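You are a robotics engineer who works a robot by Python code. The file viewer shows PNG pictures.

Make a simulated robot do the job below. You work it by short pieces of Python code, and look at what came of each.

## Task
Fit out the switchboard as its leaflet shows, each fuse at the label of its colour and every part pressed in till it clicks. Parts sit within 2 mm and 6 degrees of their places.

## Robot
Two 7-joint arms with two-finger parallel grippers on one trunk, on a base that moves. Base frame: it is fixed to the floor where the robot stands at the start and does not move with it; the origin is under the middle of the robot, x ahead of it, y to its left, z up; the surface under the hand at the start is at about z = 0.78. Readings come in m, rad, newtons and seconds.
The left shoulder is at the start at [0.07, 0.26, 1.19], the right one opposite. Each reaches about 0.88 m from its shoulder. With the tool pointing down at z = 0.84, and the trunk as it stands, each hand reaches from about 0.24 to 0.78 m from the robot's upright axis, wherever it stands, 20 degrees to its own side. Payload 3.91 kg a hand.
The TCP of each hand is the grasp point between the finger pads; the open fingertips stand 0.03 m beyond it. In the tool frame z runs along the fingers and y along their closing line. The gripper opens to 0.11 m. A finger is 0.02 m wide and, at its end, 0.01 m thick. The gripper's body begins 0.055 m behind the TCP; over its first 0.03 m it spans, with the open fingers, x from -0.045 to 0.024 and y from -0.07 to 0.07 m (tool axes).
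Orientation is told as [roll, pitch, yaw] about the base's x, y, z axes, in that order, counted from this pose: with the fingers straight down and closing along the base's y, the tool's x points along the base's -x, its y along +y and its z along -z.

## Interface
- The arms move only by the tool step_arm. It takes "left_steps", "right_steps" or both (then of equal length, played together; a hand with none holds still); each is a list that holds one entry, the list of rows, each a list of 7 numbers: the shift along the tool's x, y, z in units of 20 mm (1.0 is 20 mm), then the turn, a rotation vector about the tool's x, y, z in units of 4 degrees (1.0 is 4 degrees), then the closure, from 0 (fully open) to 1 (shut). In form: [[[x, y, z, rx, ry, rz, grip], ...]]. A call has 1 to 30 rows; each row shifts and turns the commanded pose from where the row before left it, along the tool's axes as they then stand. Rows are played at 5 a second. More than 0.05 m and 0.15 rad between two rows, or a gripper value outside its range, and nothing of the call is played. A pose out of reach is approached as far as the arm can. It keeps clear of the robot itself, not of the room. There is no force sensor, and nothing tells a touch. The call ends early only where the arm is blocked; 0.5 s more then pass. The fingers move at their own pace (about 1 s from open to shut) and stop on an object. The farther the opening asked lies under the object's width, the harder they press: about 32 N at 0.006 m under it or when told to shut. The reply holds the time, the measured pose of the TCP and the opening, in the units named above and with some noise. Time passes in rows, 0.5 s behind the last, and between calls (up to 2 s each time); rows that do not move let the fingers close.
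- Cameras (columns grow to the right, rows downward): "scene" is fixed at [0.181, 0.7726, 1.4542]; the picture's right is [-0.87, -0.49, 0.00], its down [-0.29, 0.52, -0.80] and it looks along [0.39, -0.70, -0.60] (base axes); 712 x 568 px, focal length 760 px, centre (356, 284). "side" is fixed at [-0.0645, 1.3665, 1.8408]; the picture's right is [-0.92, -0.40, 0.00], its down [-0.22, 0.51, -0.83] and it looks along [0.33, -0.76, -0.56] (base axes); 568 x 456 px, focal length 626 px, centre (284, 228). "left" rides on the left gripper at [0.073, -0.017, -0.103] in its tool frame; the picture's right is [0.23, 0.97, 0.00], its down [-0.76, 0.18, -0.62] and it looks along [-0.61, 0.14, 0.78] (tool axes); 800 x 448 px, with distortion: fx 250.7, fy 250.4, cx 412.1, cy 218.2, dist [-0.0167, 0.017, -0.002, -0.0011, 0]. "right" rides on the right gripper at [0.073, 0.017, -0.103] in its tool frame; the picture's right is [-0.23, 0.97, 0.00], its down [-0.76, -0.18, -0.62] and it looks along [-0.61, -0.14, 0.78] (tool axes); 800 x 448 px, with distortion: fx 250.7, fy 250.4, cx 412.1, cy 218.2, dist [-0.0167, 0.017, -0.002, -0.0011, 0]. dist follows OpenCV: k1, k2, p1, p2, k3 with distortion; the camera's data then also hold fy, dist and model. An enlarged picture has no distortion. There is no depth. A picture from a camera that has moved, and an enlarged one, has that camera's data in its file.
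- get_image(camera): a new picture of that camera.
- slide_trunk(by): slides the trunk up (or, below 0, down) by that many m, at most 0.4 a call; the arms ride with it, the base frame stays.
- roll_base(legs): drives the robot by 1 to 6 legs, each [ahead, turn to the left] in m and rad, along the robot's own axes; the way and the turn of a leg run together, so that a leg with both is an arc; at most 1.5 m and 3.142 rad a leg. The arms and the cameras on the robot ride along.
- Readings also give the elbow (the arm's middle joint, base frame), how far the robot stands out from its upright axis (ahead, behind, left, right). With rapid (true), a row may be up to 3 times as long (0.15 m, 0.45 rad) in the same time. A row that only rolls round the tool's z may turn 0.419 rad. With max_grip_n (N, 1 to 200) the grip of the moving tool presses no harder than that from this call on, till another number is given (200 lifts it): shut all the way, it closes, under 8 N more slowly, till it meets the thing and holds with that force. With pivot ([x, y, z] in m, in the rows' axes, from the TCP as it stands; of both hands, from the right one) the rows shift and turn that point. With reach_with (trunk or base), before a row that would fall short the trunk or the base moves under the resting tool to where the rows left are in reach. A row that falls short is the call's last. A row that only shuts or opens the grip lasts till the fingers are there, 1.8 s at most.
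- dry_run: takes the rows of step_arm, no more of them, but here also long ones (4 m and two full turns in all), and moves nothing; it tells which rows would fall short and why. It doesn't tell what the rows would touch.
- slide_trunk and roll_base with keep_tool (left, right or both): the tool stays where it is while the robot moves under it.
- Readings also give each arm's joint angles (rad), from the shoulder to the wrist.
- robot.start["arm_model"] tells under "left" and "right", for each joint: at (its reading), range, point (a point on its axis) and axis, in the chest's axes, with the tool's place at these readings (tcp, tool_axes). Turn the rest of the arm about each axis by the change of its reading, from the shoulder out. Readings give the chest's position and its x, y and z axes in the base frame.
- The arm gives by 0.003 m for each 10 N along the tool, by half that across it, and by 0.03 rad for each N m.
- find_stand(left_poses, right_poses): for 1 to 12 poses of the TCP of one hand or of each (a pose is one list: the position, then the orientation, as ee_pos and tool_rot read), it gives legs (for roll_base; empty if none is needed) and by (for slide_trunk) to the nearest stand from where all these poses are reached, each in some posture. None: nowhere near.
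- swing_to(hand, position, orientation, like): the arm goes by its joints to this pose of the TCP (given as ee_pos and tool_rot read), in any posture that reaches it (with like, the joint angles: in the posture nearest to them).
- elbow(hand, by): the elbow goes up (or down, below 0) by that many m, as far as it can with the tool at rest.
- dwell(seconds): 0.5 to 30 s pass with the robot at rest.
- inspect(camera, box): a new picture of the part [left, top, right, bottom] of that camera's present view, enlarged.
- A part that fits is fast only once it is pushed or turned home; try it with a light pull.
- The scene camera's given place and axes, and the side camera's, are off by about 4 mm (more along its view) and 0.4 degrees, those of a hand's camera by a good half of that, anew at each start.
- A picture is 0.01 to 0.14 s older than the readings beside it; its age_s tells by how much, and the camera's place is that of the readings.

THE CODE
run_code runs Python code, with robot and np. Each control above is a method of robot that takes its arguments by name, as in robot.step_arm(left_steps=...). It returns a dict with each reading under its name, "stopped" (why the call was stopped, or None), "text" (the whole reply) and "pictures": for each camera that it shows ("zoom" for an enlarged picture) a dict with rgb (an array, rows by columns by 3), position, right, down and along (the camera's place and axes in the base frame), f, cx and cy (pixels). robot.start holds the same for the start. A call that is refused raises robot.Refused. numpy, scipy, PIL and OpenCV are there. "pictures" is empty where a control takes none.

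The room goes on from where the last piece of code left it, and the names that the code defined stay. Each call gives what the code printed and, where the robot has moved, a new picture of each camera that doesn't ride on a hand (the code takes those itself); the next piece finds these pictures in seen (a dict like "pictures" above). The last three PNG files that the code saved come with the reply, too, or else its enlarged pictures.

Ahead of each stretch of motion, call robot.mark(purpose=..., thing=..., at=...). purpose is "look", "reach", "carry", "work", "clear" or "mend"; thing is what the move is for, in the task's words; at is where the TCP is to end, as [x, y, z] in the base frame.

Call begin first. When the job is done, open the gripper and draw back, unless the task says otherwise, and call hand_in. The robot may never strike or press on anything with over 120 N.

Request:
begin()

```text
The code runs in /workdir/runs/start0.
clock: 0.0
left_ee_pos: [0.5922, 0.1439, 1.1354]
left_tool_rot: [0.0, 0.0, -0.001]
left_grip_width: 0.1099
left_joint angles: [2.159, 0.152, -2.016, 1.237, -1.459, 0.658, 2.56]
left_elbow: [0.3934, 0.2909, 1.3884]
right_ee_pos: [0.5271, -0.2608, 1.0583]
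right_tool_rot: [-0.002, 0.001, 0.001]
right_grip_width: 0.11
right_joint angles: [2.044, 0.579, -1.878, 1.763, -1.459, 0.379, 2.714]
right_elbow: [0.3721, -0.4445, 1.3325]
trunk travel left (down, up): [-0.7, 0.24]
robot x, y, heading: [0.0008, 0.0011, -0.002]
stands out: [0.646, 0.284, 0.37, 0.518]
chest position: [0.0004, 0.0013, 1.1883]
chest axes: [[1.0, 0.0, -0.0002], [0.0, 1.0, 0.0001], [0.0002, -0.0001, 1.0]]
at 0 s; pictures: scene, side
```

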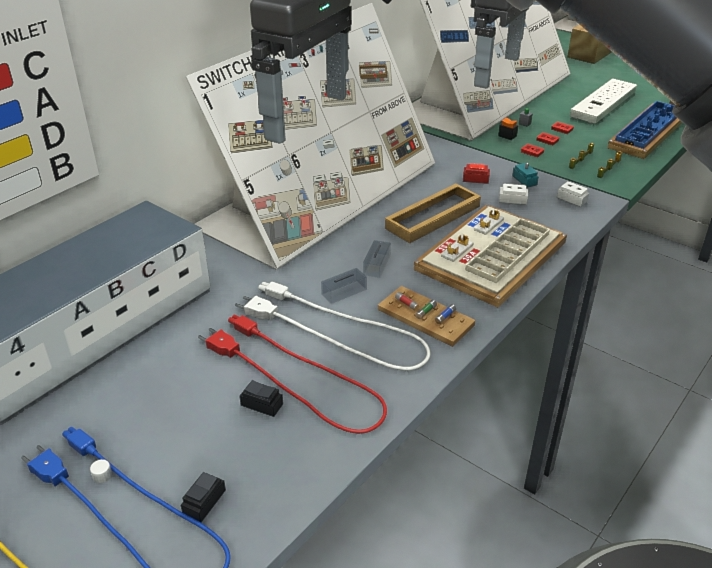

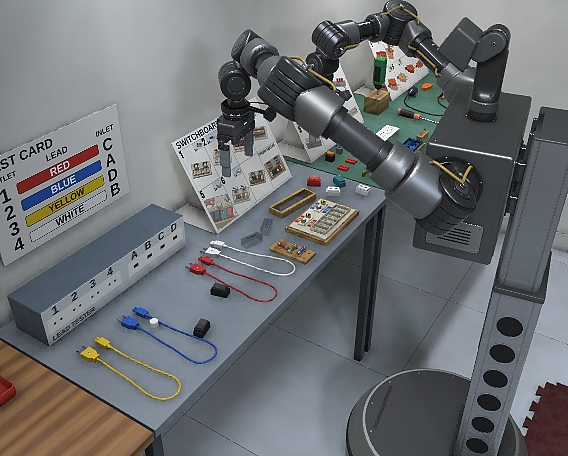

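```python
from PIL import Image
import cv2, json
print(robot.start.keys())
print(robot.start['arm_model'])
def save(p,name):
    Image.fromarray(np.asarray(p['rgb']).astype(np.uint8)).save(name)
L=robot.get_image(camera='left'); R=robot.get_image(camera='right')
print(L['text']); 
pl=L['pictures']['left']; pr=R['pictures']['right']
print({k:v for k,v in pl.items() if k!='rgb'})
print({k:v for k,v in pr.items() if k!='rgb'})
save(pl,'l.png'); save(pr,'r.png')
z=robot.inspect(camera='scene',box=[180,0,450,270]); save(z['pictures']['zoom'],'z.png')
print({k:v for k,v in z['pictures']['zoom'].items() if k!='rgb'}, z['pictures']['zoom']['rgb'].shape)
```

```text
dict_keys(['stopped', 'text', 'clock', 'left_ee_pos', 'left_tool_rot', 'left_grip_width', 'left_joint angles', 'left_elbow', 'right_ee_pos', 'right_tool_rot', 'right_grip_width', 'right_joint angles', 'right_elbow', 'trunk travel left (down, up)', 'robot x, y, heading', 'stands out', 'chest position', 'chest axes', 'pictures', 'arm_model'])
{'left': {'at': [2.15932, 0.15097, -2.01568, 1.23709, -1.45997, 0.65729, 2.56075], 'range': [[-1.15192, 2.96706], [-0.40143, 2.56563], [-2.56563, 2.56563], [0.03491, 2.51327], [-1.46608, 1.46608], [-2.00713, 2.00713], [-3.00197, 3.00197]], 'point': [[0.0698, 0.1879, 0.0001], [0.0698, 0.2602, 0.0001], [0.1631, 0.2773, 0.0624], [0.3918, 0.2895, 0.199], [0.552, 0.1188, 0.1978], [0.5916, 0.1447, 0.1364], [0.5916, 0.1447, 0.0814]], 'axis': [[0.0, -1.0, 0.0001], [-0.5552, 0.0001, 0.8317], [-0.8222, -0.1505, -0.5489], [0.4473, 0.4255, -0.7867], [-0.6616, -0.4345, -0.6112], [-0.5487, 0.836, -0.0005], [-0.0005, 0.0003, 1.0]], 'slides': [False, False, False, False, False, False, False], 'tcp': [0.5917, 0.1447, -0.0536], 'tool_axes': [[-1.0, 0.0, -0.0005], [0.0, 1.0, -0.0003], [0.0005, -0.0003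, -1.0]]}, 'right': {'at': [2.04413, 0.5791, -1.87763, 1.76226, -1.45997, 0.37821, 2.71416], 'range': [[-1.15192, 2.96706], [-0.40143, 2.56563], [-2.56563, 2.56563], [0.03491, 2.51327], [-1.46608, 1.46608], [-2.00713, 2.00713], [-3.00197, 3.00197]], 'point': [[0.0698, -0.1877, 0.0001], [0.0698, -0.2601, 0.0001], [0.1543, -0.3222, 0.0434], [0.3703, -0.4424, 0.1436], [0.5008, -0.2484, 0.1312], [0.5268, -0.2602, 0.0591], [0.5268, -0.2602, 0.0041]], 'axis': [[0.0, -1.0, 0.0001], [0.4561, -0.0001, -0.8899], [0.7449, -0.5472, 0.3818], [-0.2877, 0.2528, 0.9237], [0.8458, -0.3853, 0.3689], [0.4146, 0.91, -0.0001], [-0.0003, 0.0, -1.0]], 'slides': [False, False, False, False, False, False, False], 'tcp': [0.5267, -0.2602, -0.1309], 'tool_axes': [[-1.0, 0.0002, 0.0003], [0.0002, 1.0, 0.0], [-0.0003, 0.0, -1.0]]}}
taken
{'position': array([0.5193, 0.1284, 1.2395]), 'right': array([-2.275e-01,  9.737e-01, -4.000e-04]), 'down': array([0.7604, 0.1779, 0.6246]), 'along': array([ 0.6084,  0.1418, -0.7809]), 'f': 250.7, 'cx': 412.1, 'cy': 218.2, 'fy': 250.4, 'dist': array([-0.0167,  0.017 , -0.002 , -0.0011,  0.    ]), 'model': 'radial', 'age_s': 0.029}
{'position': array([ 0.4547, -0.2426,  1.1614]), 'right': array([2.273e-01, 9.738e-01, 9.000e-04]), 'down': array([ 0.7611, -0.1782,  0.6236]), 'along': array([ 0.6075, -0.141 , -0.7817]), 'f': 250.7, 'cx': 412.1, 'cy': 218.2, 'fy': 250.4, 'dist': array([-0.0167,  0.017 , -0.002 , -0.0011,  0.    ]), 'model': 'radial', 'age_s': 0.021}
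{'position': array([0.181 , 0.7726, 1.4542]), 'right': array([-0.8717, -0.49  ,  0.    ]), 'down': array([-0.2945,  0.5238, -0.7993]), 'along': array([ 0.3917, -0.6968, -0.6009]), 'f': 1599.4, 'cx': 442.3, 'cy': 597.5, 'age_s': 0.073} (568, 712, 3)
at 0 s; pictures: l.png, r.png, z.png
```

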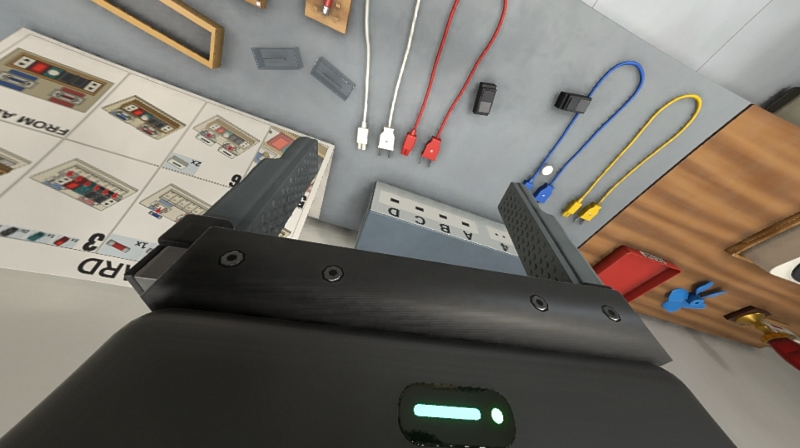

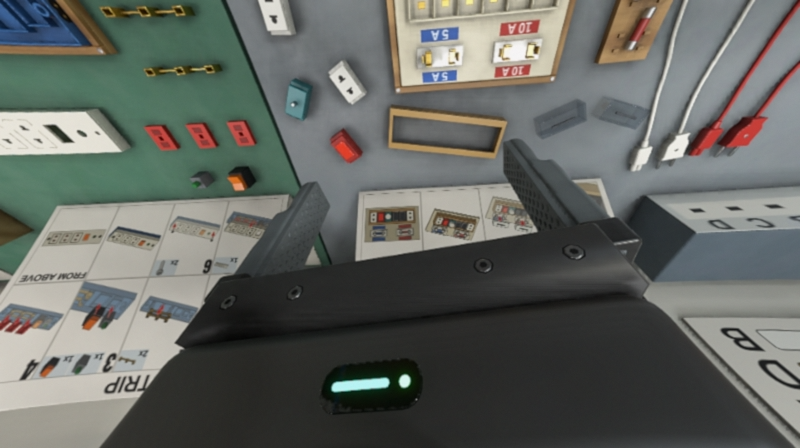

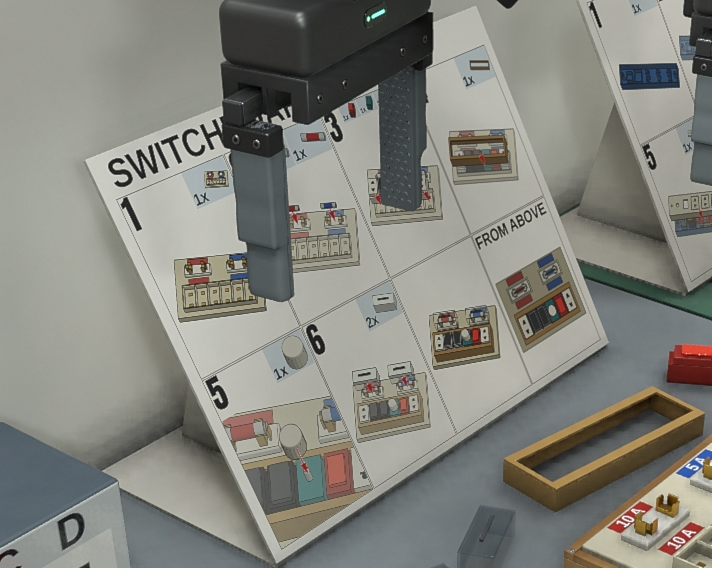

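```python
def zoom(cam,box,name=None):
    z=robot.inspect(camera=cam,box=box)['pictures']['zoom']
    if name: save(z,name)
    return z
zoom('scene',[340,90,440,190],'z1.png')
zoom('scene',[240,130,370,260],'z2.png')
z=zoom('left',[0,20,250,290]); Image.fromarray(z['rgb'][::-1,::-1]).save('z3.png')
```

```text
at 0 s; pictures: z1.png, z2.png, z3.png
```

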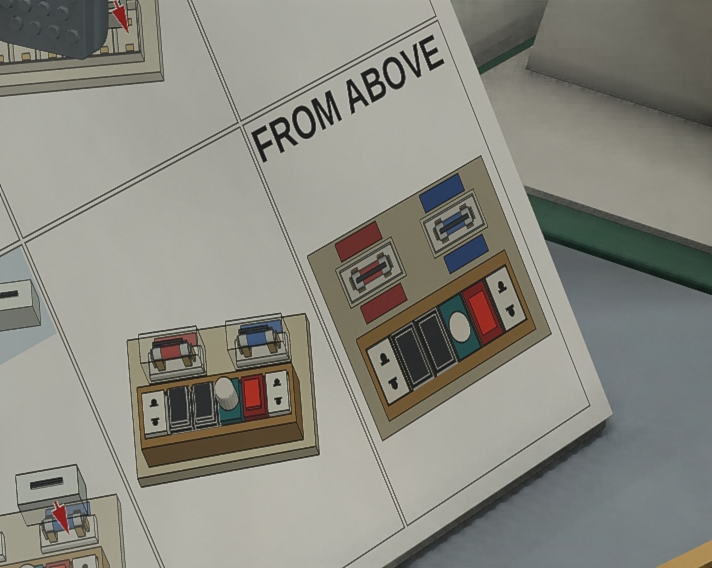

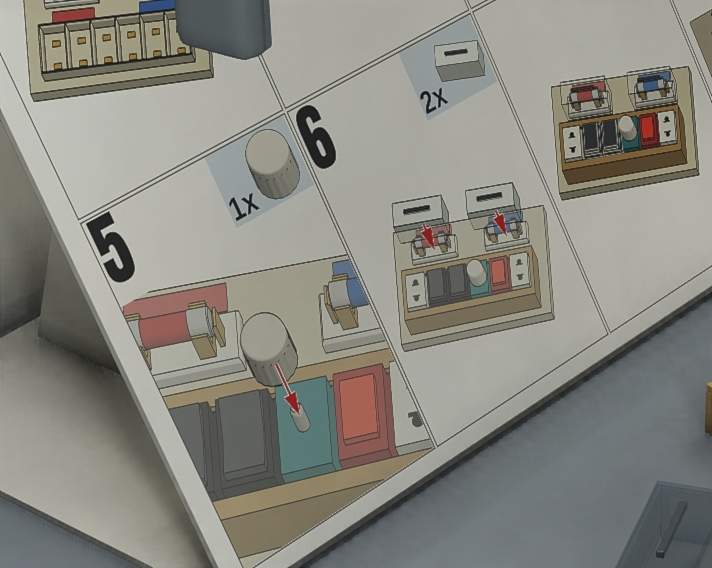

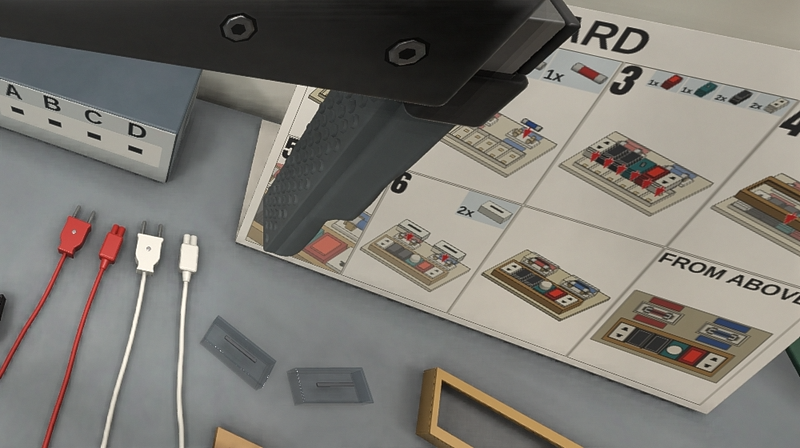

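```python
z=zoom('left',[0,140,170,260]); Image.fromarray(z['rgb'][::-1,::-1]).save('z1.png')
zoom('side',[170,110,300,230],'z2.png')
zoom('scene',[320,10,410,100],'z3.png')
```

```text
at 0 s; pictures: z1.png, z2.png, z3.png
```

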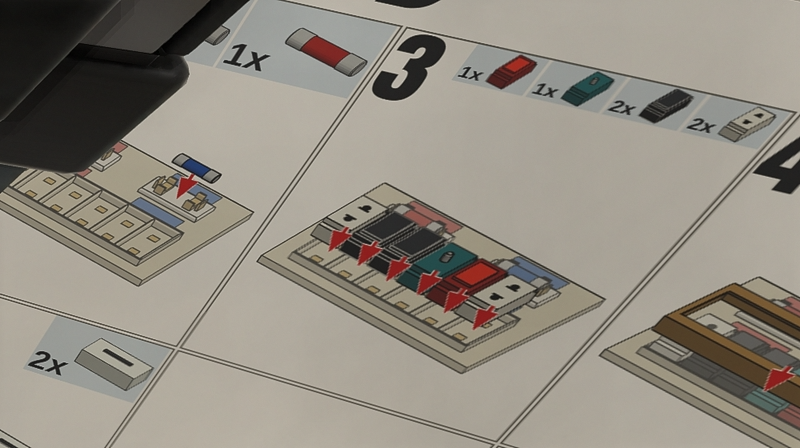

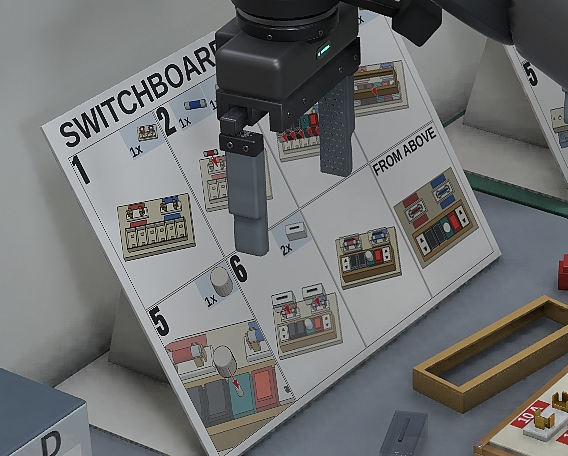

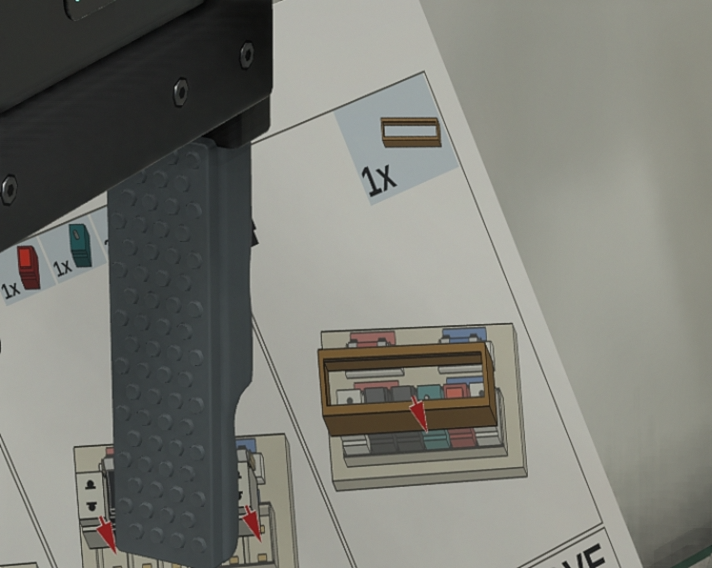

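```python
zoom('scene',[410,185,570,310],'z1.png')
zoom('scene',[450,140,600,230],'z2.png')
zoom('scene',[310,230,490,350],'z3.png')
```

```text
at 0 s; pictures: z1.png, z2.png, z3.png
```

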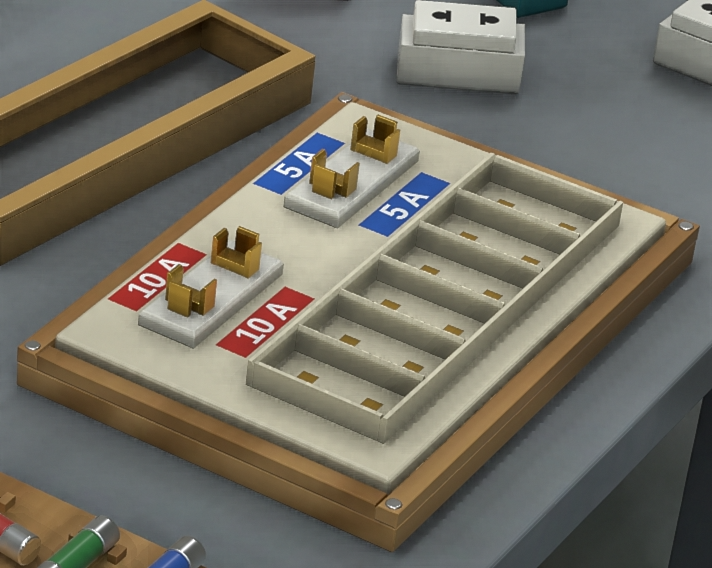

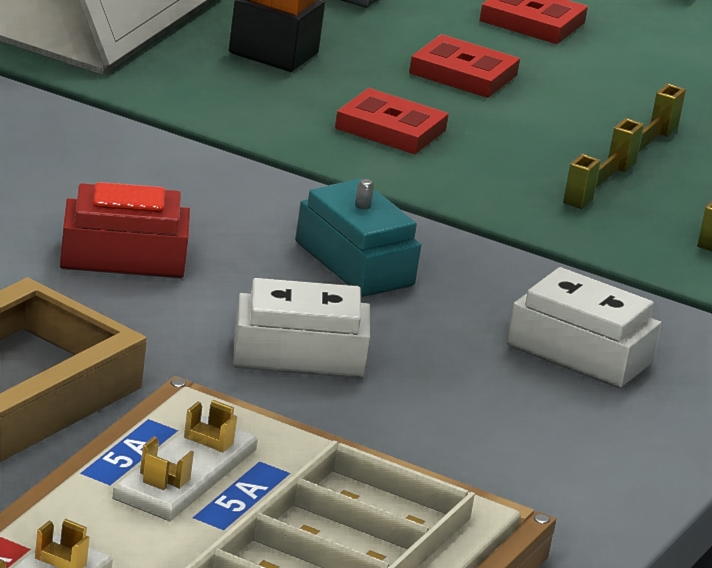

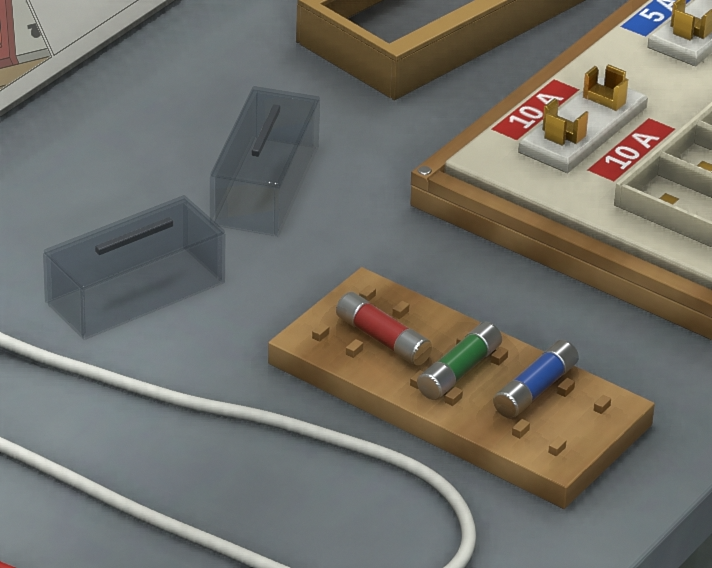

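```python
zoom('scene',[215,360,310,440],'z1.png')
zoom('scene',[60,430,250,540],'z2.png')
z=zoom('left',[440,50,620,210]); Image.fromarray(z['rgb'][::-1,::-1]).save('z3.png')
```

```text
at 0 s; pictures: z1.png, z2.png, z3.png
```

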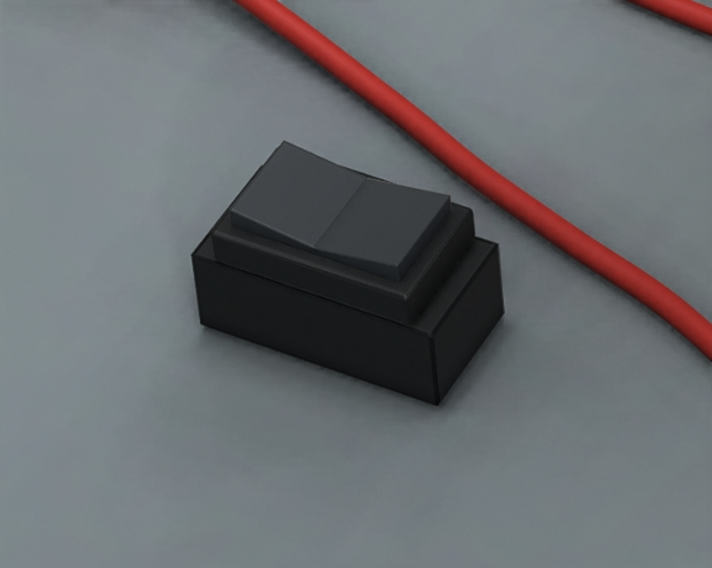

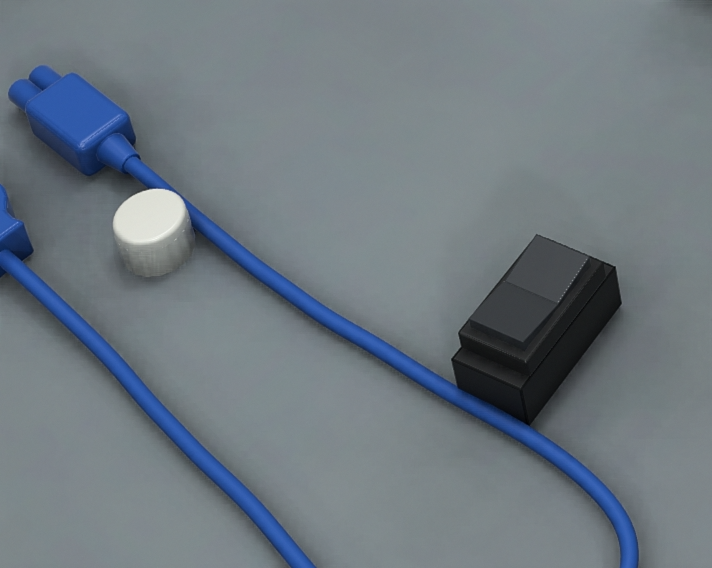

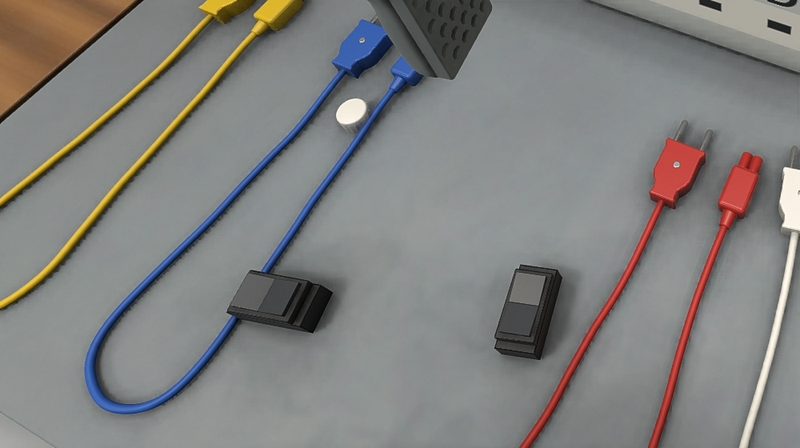

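```python
from PIL import ImageDraw
from scipy.spatial.transform import Rotation as Rot
from scipy.optimize import least_squares
np.set_printoptions(precision=4,suppress=True,linewidth=160)
def camR(p): 
    M=np.array([p['right'],p['down'],p['along']],float).T
    u,s,vt=np.linalg.svd(M); return u@vt
def proj(p,X):
    X=np.atleast_2d(np.array(X,float)); c=(X-np.array(p['position']))@camR(p)
    x=c[:,0]/c[:,2]; y=c[:,1]/c[:,2]
    if p.get('dist') is not None:
        k1,k2,p1,p2,k3=p['dist']; r2=x*x+y*y; g=1+k1*r2+k2*r2*r2+k3*r2**3
        x,y=x*g+2*p1*x*y+p2*(r2+2*x*x), y*g+p1*(r2+2*y*y)+2*p2*x*y
    return np.stack([p['f']*x+p['cx'],p.get('fy',p['f'])*y+p['cy']],1)
def ray(p,uv):
    x=(uv[0]-p['cx'])/p['f']; y=(uv[1]-p['cy'])/p.get('fy',p['f'])
    if p.get('dist') is not None:
        q=cv2.undistortPoints(np.array([[[x,y]]],float),np.eye(3),np.array(p['dist'],float))[0,0]; x,y=q
    d=camR(p)@np.array([x,y,1.]); return np.array(p['position'],float),d/np.linalg.norm(d)
def onz(p,uv,z):
    o,d=ray(p,uv); return o+d*(z-o[2])/d[2]
def tri(obs):
    A=np.zeros((3,3)); b=np.zeros(3); rs=[ray(p,uv) for p,uv in obs]
    for o,d in rs:
        M=np.eye(3)-np.outer(d,d); A+=M; b+=M@o
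    X=np.linalg.solve(A,b)
    return X,[round(1000*np.linalg.norm(np.cross(X-o,d)),2) for o,d in rs]
def look(cam,X,r,name=None):
    p=robot.get_image(camera=cam)['pictures'][cam]
    uv=proj(p,X)[0]; dist=np.linalg.norm(np.array(X)-p['position']); H,W=p['rgb'].shape[:2]
    h=r*p['f']/dist
    if cam in('left','right'):
        c=(np.array(X)-p['position'])@camR(p); h=r*p['f']/c[2]
    w=h*W/H
    box=[max(0,uv[0]-w),max(0,uv[1]-h),min(W,uv[0]+w),min(H,uv[1]+h)]
    z=zoom(cam,[int(round(b)) for b in box],name); return z
def ortho(p,c,half,z,res=0.0002):
    # picture: up=+x, left=+y
    hx,hy=half; xs=np.arange(c[0]+hx,c[0]-hx,-res); ys=np.arange(c[1]+hy,c[1]-hy,-res)
    Xg,Yg=np.meshgrid(xs,ys,indexing='ij'); P=np.stack([Xg.ravel(),Yg.ravel(),np.full(Xg.size,z)],1)
    uv=proj(p,P).astype(np.float32)
    return cv2.remap(np.asarray(p['rgb']),uv[:,0].reshape(Xg.shape),uv[:,1].reshape(Xg.shape),cv2.INTER_CUBIC)
S0={}
S0['scene']=robot.get_image(camera='scene')['pictures']['scene']; S0['side']=robot.get_image(camera='side')['pictures']['side']
S0['left']=pl; S0['right']=pr
S0['sb']=zoom('scene',[410,185,570,310])
S0['db']=zoom('side',[275,185,365,255],'z1.png')
S0['rb']=zoom('right',[370,0,610,135],'z2.png')
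S0['rm']=zoom('right',[220,0,420,180],'z3.png')
for k in ['sb','db','rb','rm']: print({a:b for a,b in S0[k].items() if a!='rgb'})
```

```text
{'position': array([0.181 , 0.7726, 1.4542]), 'right': array([-0.8717, -0.49  ,  0.    ]), 'down': array([-0.2945,  0.5238, -0.7993]), 'along': array([ 0.3917, -0.6968, -0.6009]), 'f': 3383.2, 'cx': -240.3, 'cy': 446.4, 'age_s': 0.073}
{'position': array([-0.0645,  1.3665,  1.8408]), 'right': array([-0.9161, -0.401 ,  0.    ]), 'down': array([-0.2227,  0.5089, -0.8315]), 'along': array([ 0.3334, -0.7617, -0.5555]), 'f': 3953.4, 'cx': 56.8, 'cy': 278.5, 'age_s': 0.083}
{'position': array([ 0.4547, -0.2426,  1.1614]), 'right': array([0.2273, 0.9738, 0.0009]), 'down': array([ 0.7611, -0.1782,  0.6236]), 'along': array([ 0.6075, -0.141 , -0.7817]), 'f': 832.6, 'cx': 139.7, 'cy': 723.9, 'age_s': 0.021}
{'position': array([ 0.4547, -0.2426,  1.1614]), 'right': array([0.2273, 0.9738, 0.0009]), 'down': array([ 0.7611, -0.1782,  0.6236]), 'along': array([ 0.6075, -0.141 , -0.7817]), 'f': 624.2, 'cx': 629.2, 'cy': 542.5, 'age_s': 0.021}
at 0 s; pictures: z1.png, z2.png, z3.png
```

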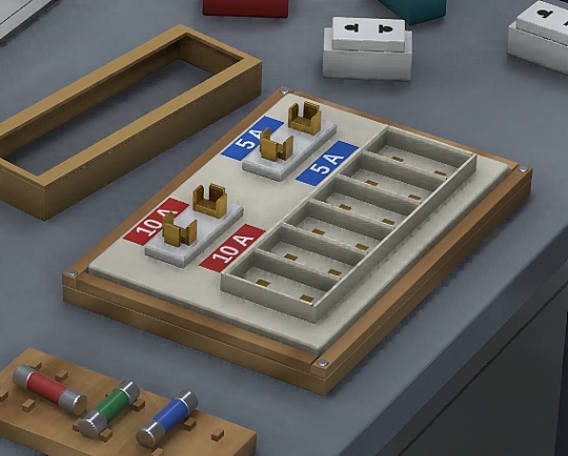

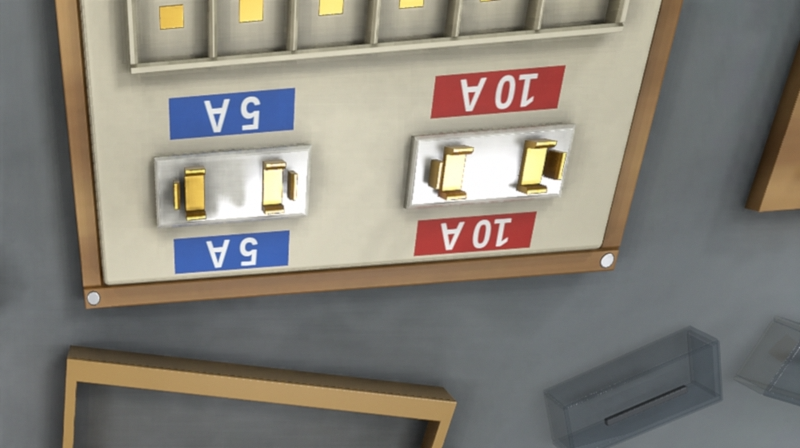

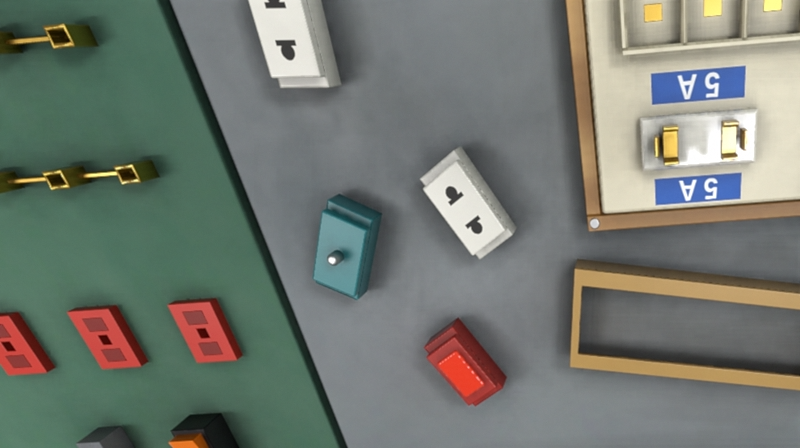

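```python
sb,db,rb,rm=S0['sb'],S0['db'],S0['rb'],S0['rm']
pts={'A':[(sb,(345,98)),(db,(285,91)),(rb,(93,298))],'B':[(sb,(33,346)),(db,(73,274)),(rb,(607,260))],'C':[(sb,(393,504)),(db,(322,363))],'D':[(sb,(686,226)),(db,(527,170))]}
for k,o in pts.items():
    print(k,tri(o)); 
    if len(o)==3: print('   ',tri([o[0],o[2]]),tri([o[1],o[2]]))
print(tri([(sb,(248,361)),(rb,(623,31))]), tri([(sb,(494,155)),(rb,(131,72))]))
ims=[ortho(S0[k],(0.55,0.0),(0.25,0.5),0.78,0.001) for k in ['scene','side','left','right']]
Image.fromarray(np.vstack([np.hstack(ims[:2]),np.hstack(ims[2:])])).save('o.png')
```

```text
A (array([ 0.5236, -0.2768,  0.7978]), [np.float64(4.49), np.float64(4.94), np.float64(1.09)])
    (array([ 0.5216, -0.2766,  0.803 ]), [np.float64(0.0), np.float64(0.0)]) (array([ 0.5252, -0.2773,  0.7922]), [np.float64(1.67), np.float64(1.67)])
B (array([ 0.5566, -0.0789,  0.7959]), [np.float64(3.83), np.float64(4.06), np.float64(1.18)])
    (array([ 0.5549, -0.0805,  0.7993]), [np.float64(0.46), np.float64(0.46)]) (array([ 0.5577, -0.0772,  0.7925]), [np.float64(1.31), np.float64(1.31)])
C (array([ 0.4224, -0.0596,  0.7938]), [np.float64(4.08), np.float64(4.08)])
D (array([ 0.3753, -0.2044,  0.8295]), [np.float64(4.19), np.float64(4.19)])
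(array([ 0.4829, -0.0893,  0.8131]), [np.float64(0.19), np.float64(0.19)]) (array([ 0.456 , -0.2461,  0.815 ]), [np.float64(1.28), np.float64(1.28)])
at 0 s; pictures: o.png
```

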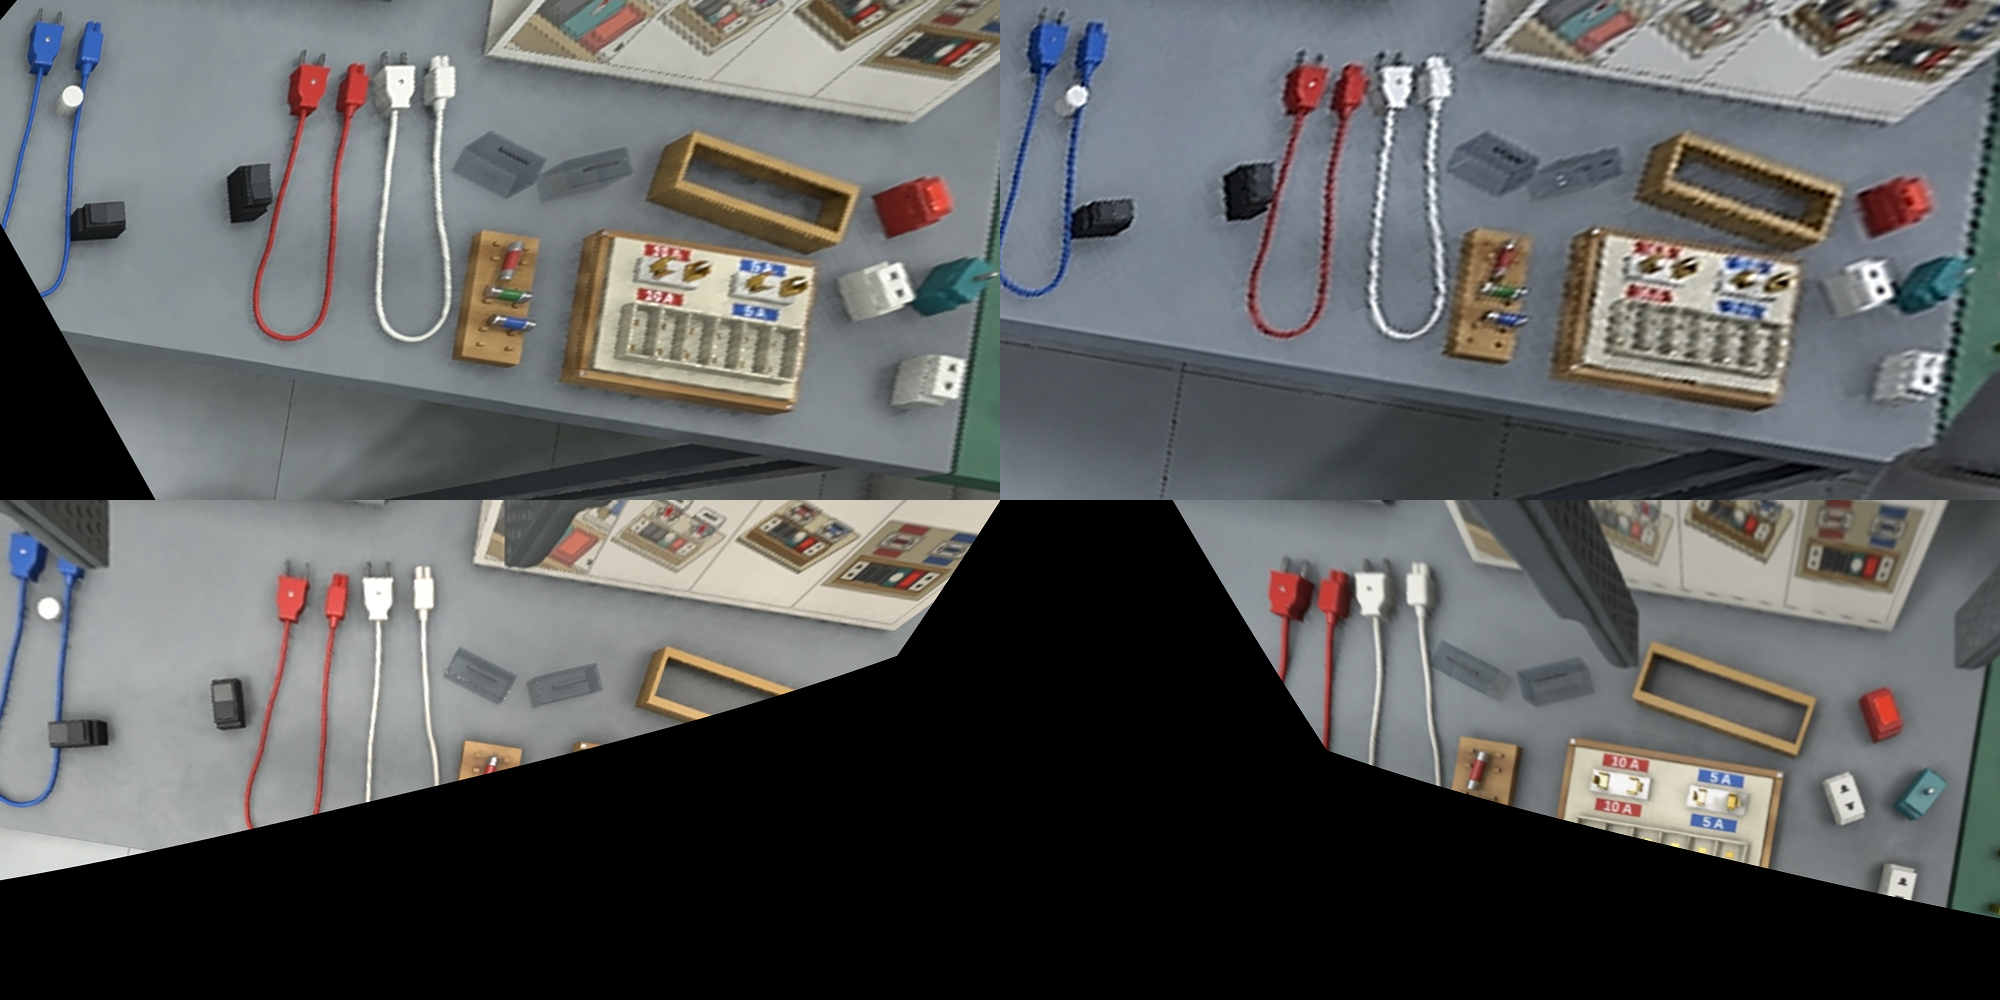

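```python
import time
t=time.time()
rs=[robot.get_image(camera='right') for i in range(6)]
print(time.time()-t, rs[0].keys())
for r in rs: print(r['pictures']['right']['position'],r['pictures']['right']['along'],r['pictures']['right']['right'])
def mosaic(cam,box,s=6.0):
    W,H={'scene':(712,568),'side':(568,456),'left':(800,448),'right':(800,448)}[cam]
    f0,cx0,cy0={'scene':(760,356,284),'side':(626,284,228),'left':(250.7,412.1,218.2),'right':(250.7,412.1,218.2)}[cam]
    l,t,r,b=[int(round(v)) for v in box]; l=max(l,0);t=max(t,0);r=min(r,W);b=min(b,H)
    tw,th=int(W/s),int(H/s)
    nx=max(1,int(np.ceil((r-l-tw)/(tw-8)))+1); ny=max(1,int(np.ceil((b-t-th)/(th-8)))+1)
    xs=np.linspace(l,r-tw,nx) if nx>1 else [np.clip((l+r-tw)/2,0,W-tw)]
    ys=np.linspace(t,b-th,ny) if ny>1 else [np.clip((t+b-th)/2,0,H-th)]
    F=f0*s; CX=(cx0-l)*s; CY=(cy0-t)*s; OW,OH=int((r-l)*s),int((b-t)*s)
    acc=np.zeros((OH,OW,3),np.float32); wt=np.zeros((OH,OW),np.float32); zs=[]
    for y in ys:
        for x in xs:
            z=zoom(cam,[int(x),int(y),int(x)+tw,int(y)+th]); zs.append(z)
            kx=F/z['f']; ky=F/z.get('fy',z['f'])
            # continuous coords -> pixel index: u=i+0.5
            M=np.array([[kx,0,CX-0.5+kx*(0.5-z['cx'])],[0,ky,CY-0.5+ky*(0.5-z['cy'])]])
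            h,w=z['rgb'].shape[:2]
            ww=np.minimum.outer(np.minimum(np.arange(h)+1,h-np.arange(h)),np.minimum(np.arange(w)+1,w-np.arange(w))).astype(np.float32)
            ww=np.minimum(ww,30)
            a=cv2.warpAffine(z['rgb'].astype(np.float32),M,(OW,OH),flags=cv2.INTER_LINEAR,borderMode=cv2.BORDER_REPLICATE); m=cv2.warpAffine(ww,M,(OW,OH))
            acc+=a*m[...,None]; wt+=m
    p={k:np.mean([z[k] for z in zs],0) for k in('position','right','down','along')}
    p.update(f=F,cx=CX-0.5,cy=CY-0.5,cam=cam,rgb=np.clip(acc/np.maximum(wt,1e-6)[...,None],0,255).astype(np.uint8),n=len(zs))
    return p
t=time.time()
V={}
V['scene0']=mosaic('scene',[310,150,600,355]); V['right0']=mosaic('right',[240,0,690,180],4.0)
print(time.time()-t,V['scene0']['n'],V['right0']['n'])
save(V['scene0'],'z1.png'); save(V['right0'],'z2.png')
```

```text
6.017873525619507 dict_keys(['stopped', 'text', 'taken', 'pictures'])
[ 0.4547 -0.2426  1.1614] [ 0.6075 -0.141  -0.7817] [0.2273 0.9738 0.0009]
[ 0.4547 -0.2426  1.1614] [ 0.6075 -0.141  -0.7817] [0.2273 0.9738 0.0009]
[ 0.4547 -0.2426  1.1614] [ 0.6075 -0.141  -0.7817] [0.2273 0.9738 0.0009]
[ 0.4547 -0.2426  1.1614] [ 0.6075 -0.141  -0.7817] [0.2273 0.9738 0.0009]
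[ 0.4547 -0.2426  1.1614] [ 0.6075 -0.141  -0.7817] [0.2273 0.9738 0.0009]
[ 0.4547 -0.2426  1.1614] [ 0.6075 -0.141  -0.7817] [0.2273 0.9738 0.0009]
19.47845721244812 9 6
at 0 s; pictures: z1.png, z2.png
```

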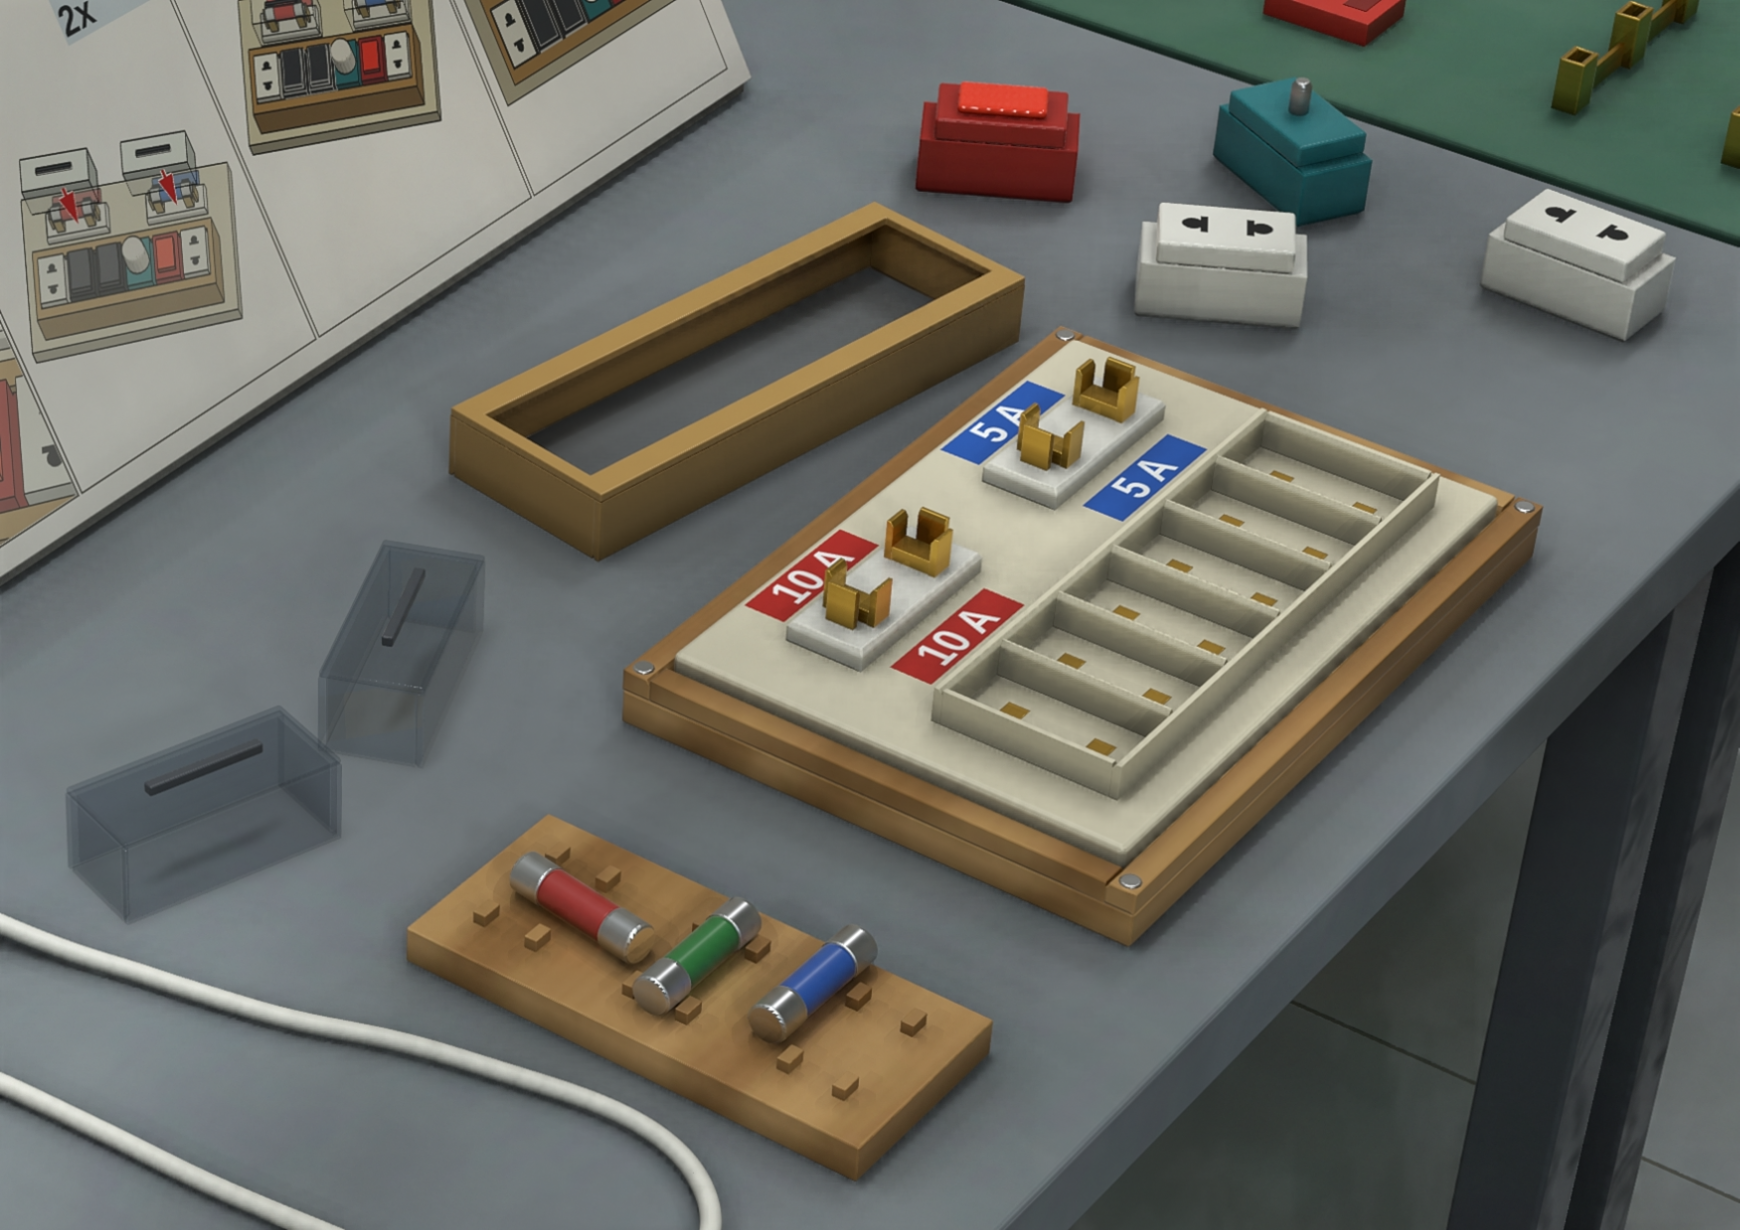

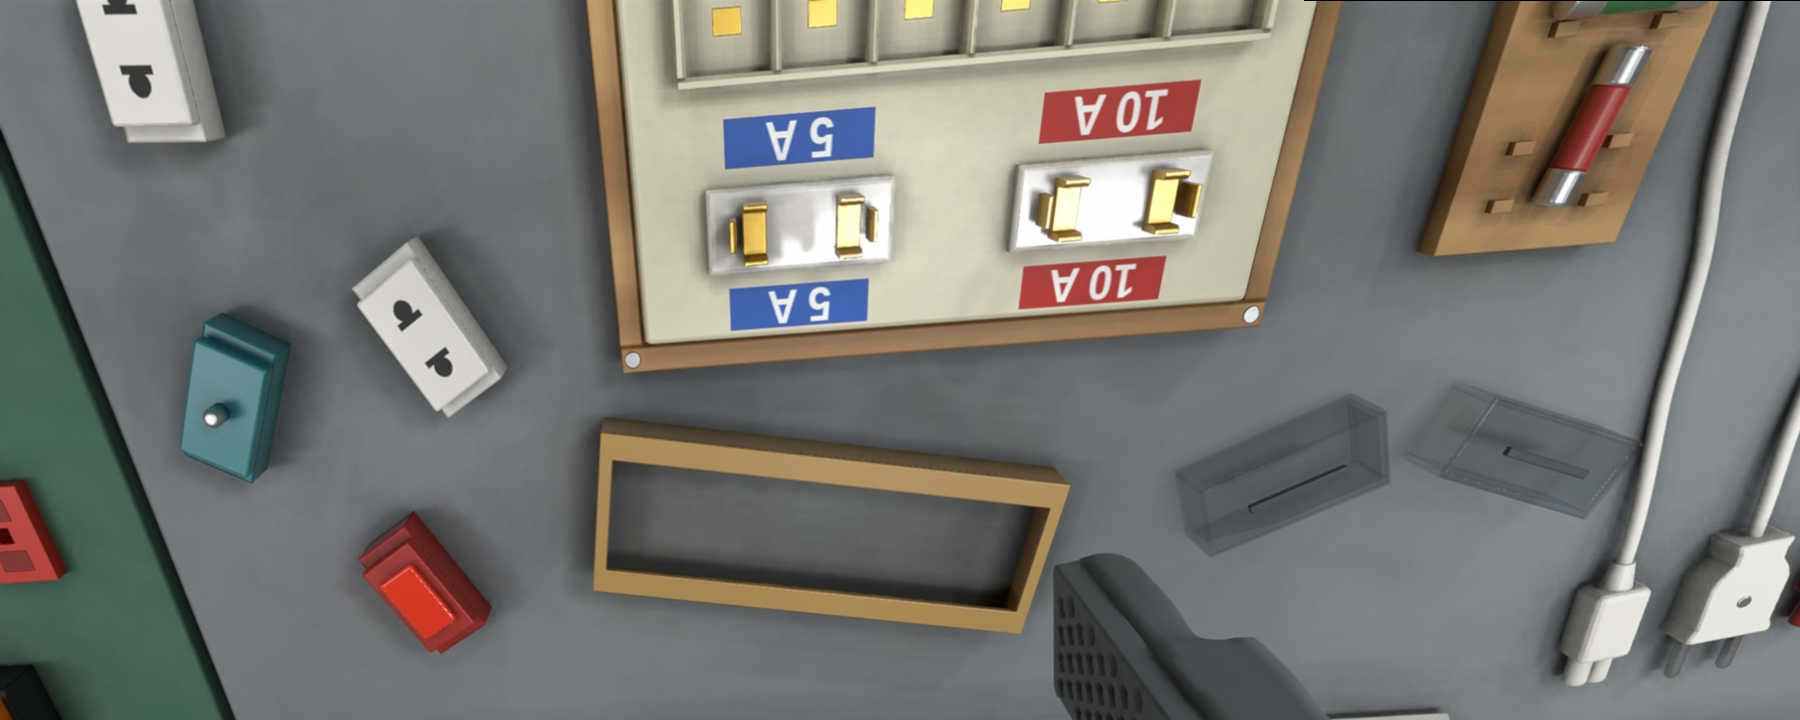

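```python
V['side0']=mosaic('side',[230,170,380,275]); V['left0']=mosaic('left',[190,0,620,200],4.0)
V['scene0b']=mosaic('scene',[20,340,300,530])
save(V['side0'],'z1.png'); save(V['left0'],'z2.png'); save(V['scene0b'],'z3.png')
```

```text
at 0 s; pictures: z1.png, z2.png, z3.png
```

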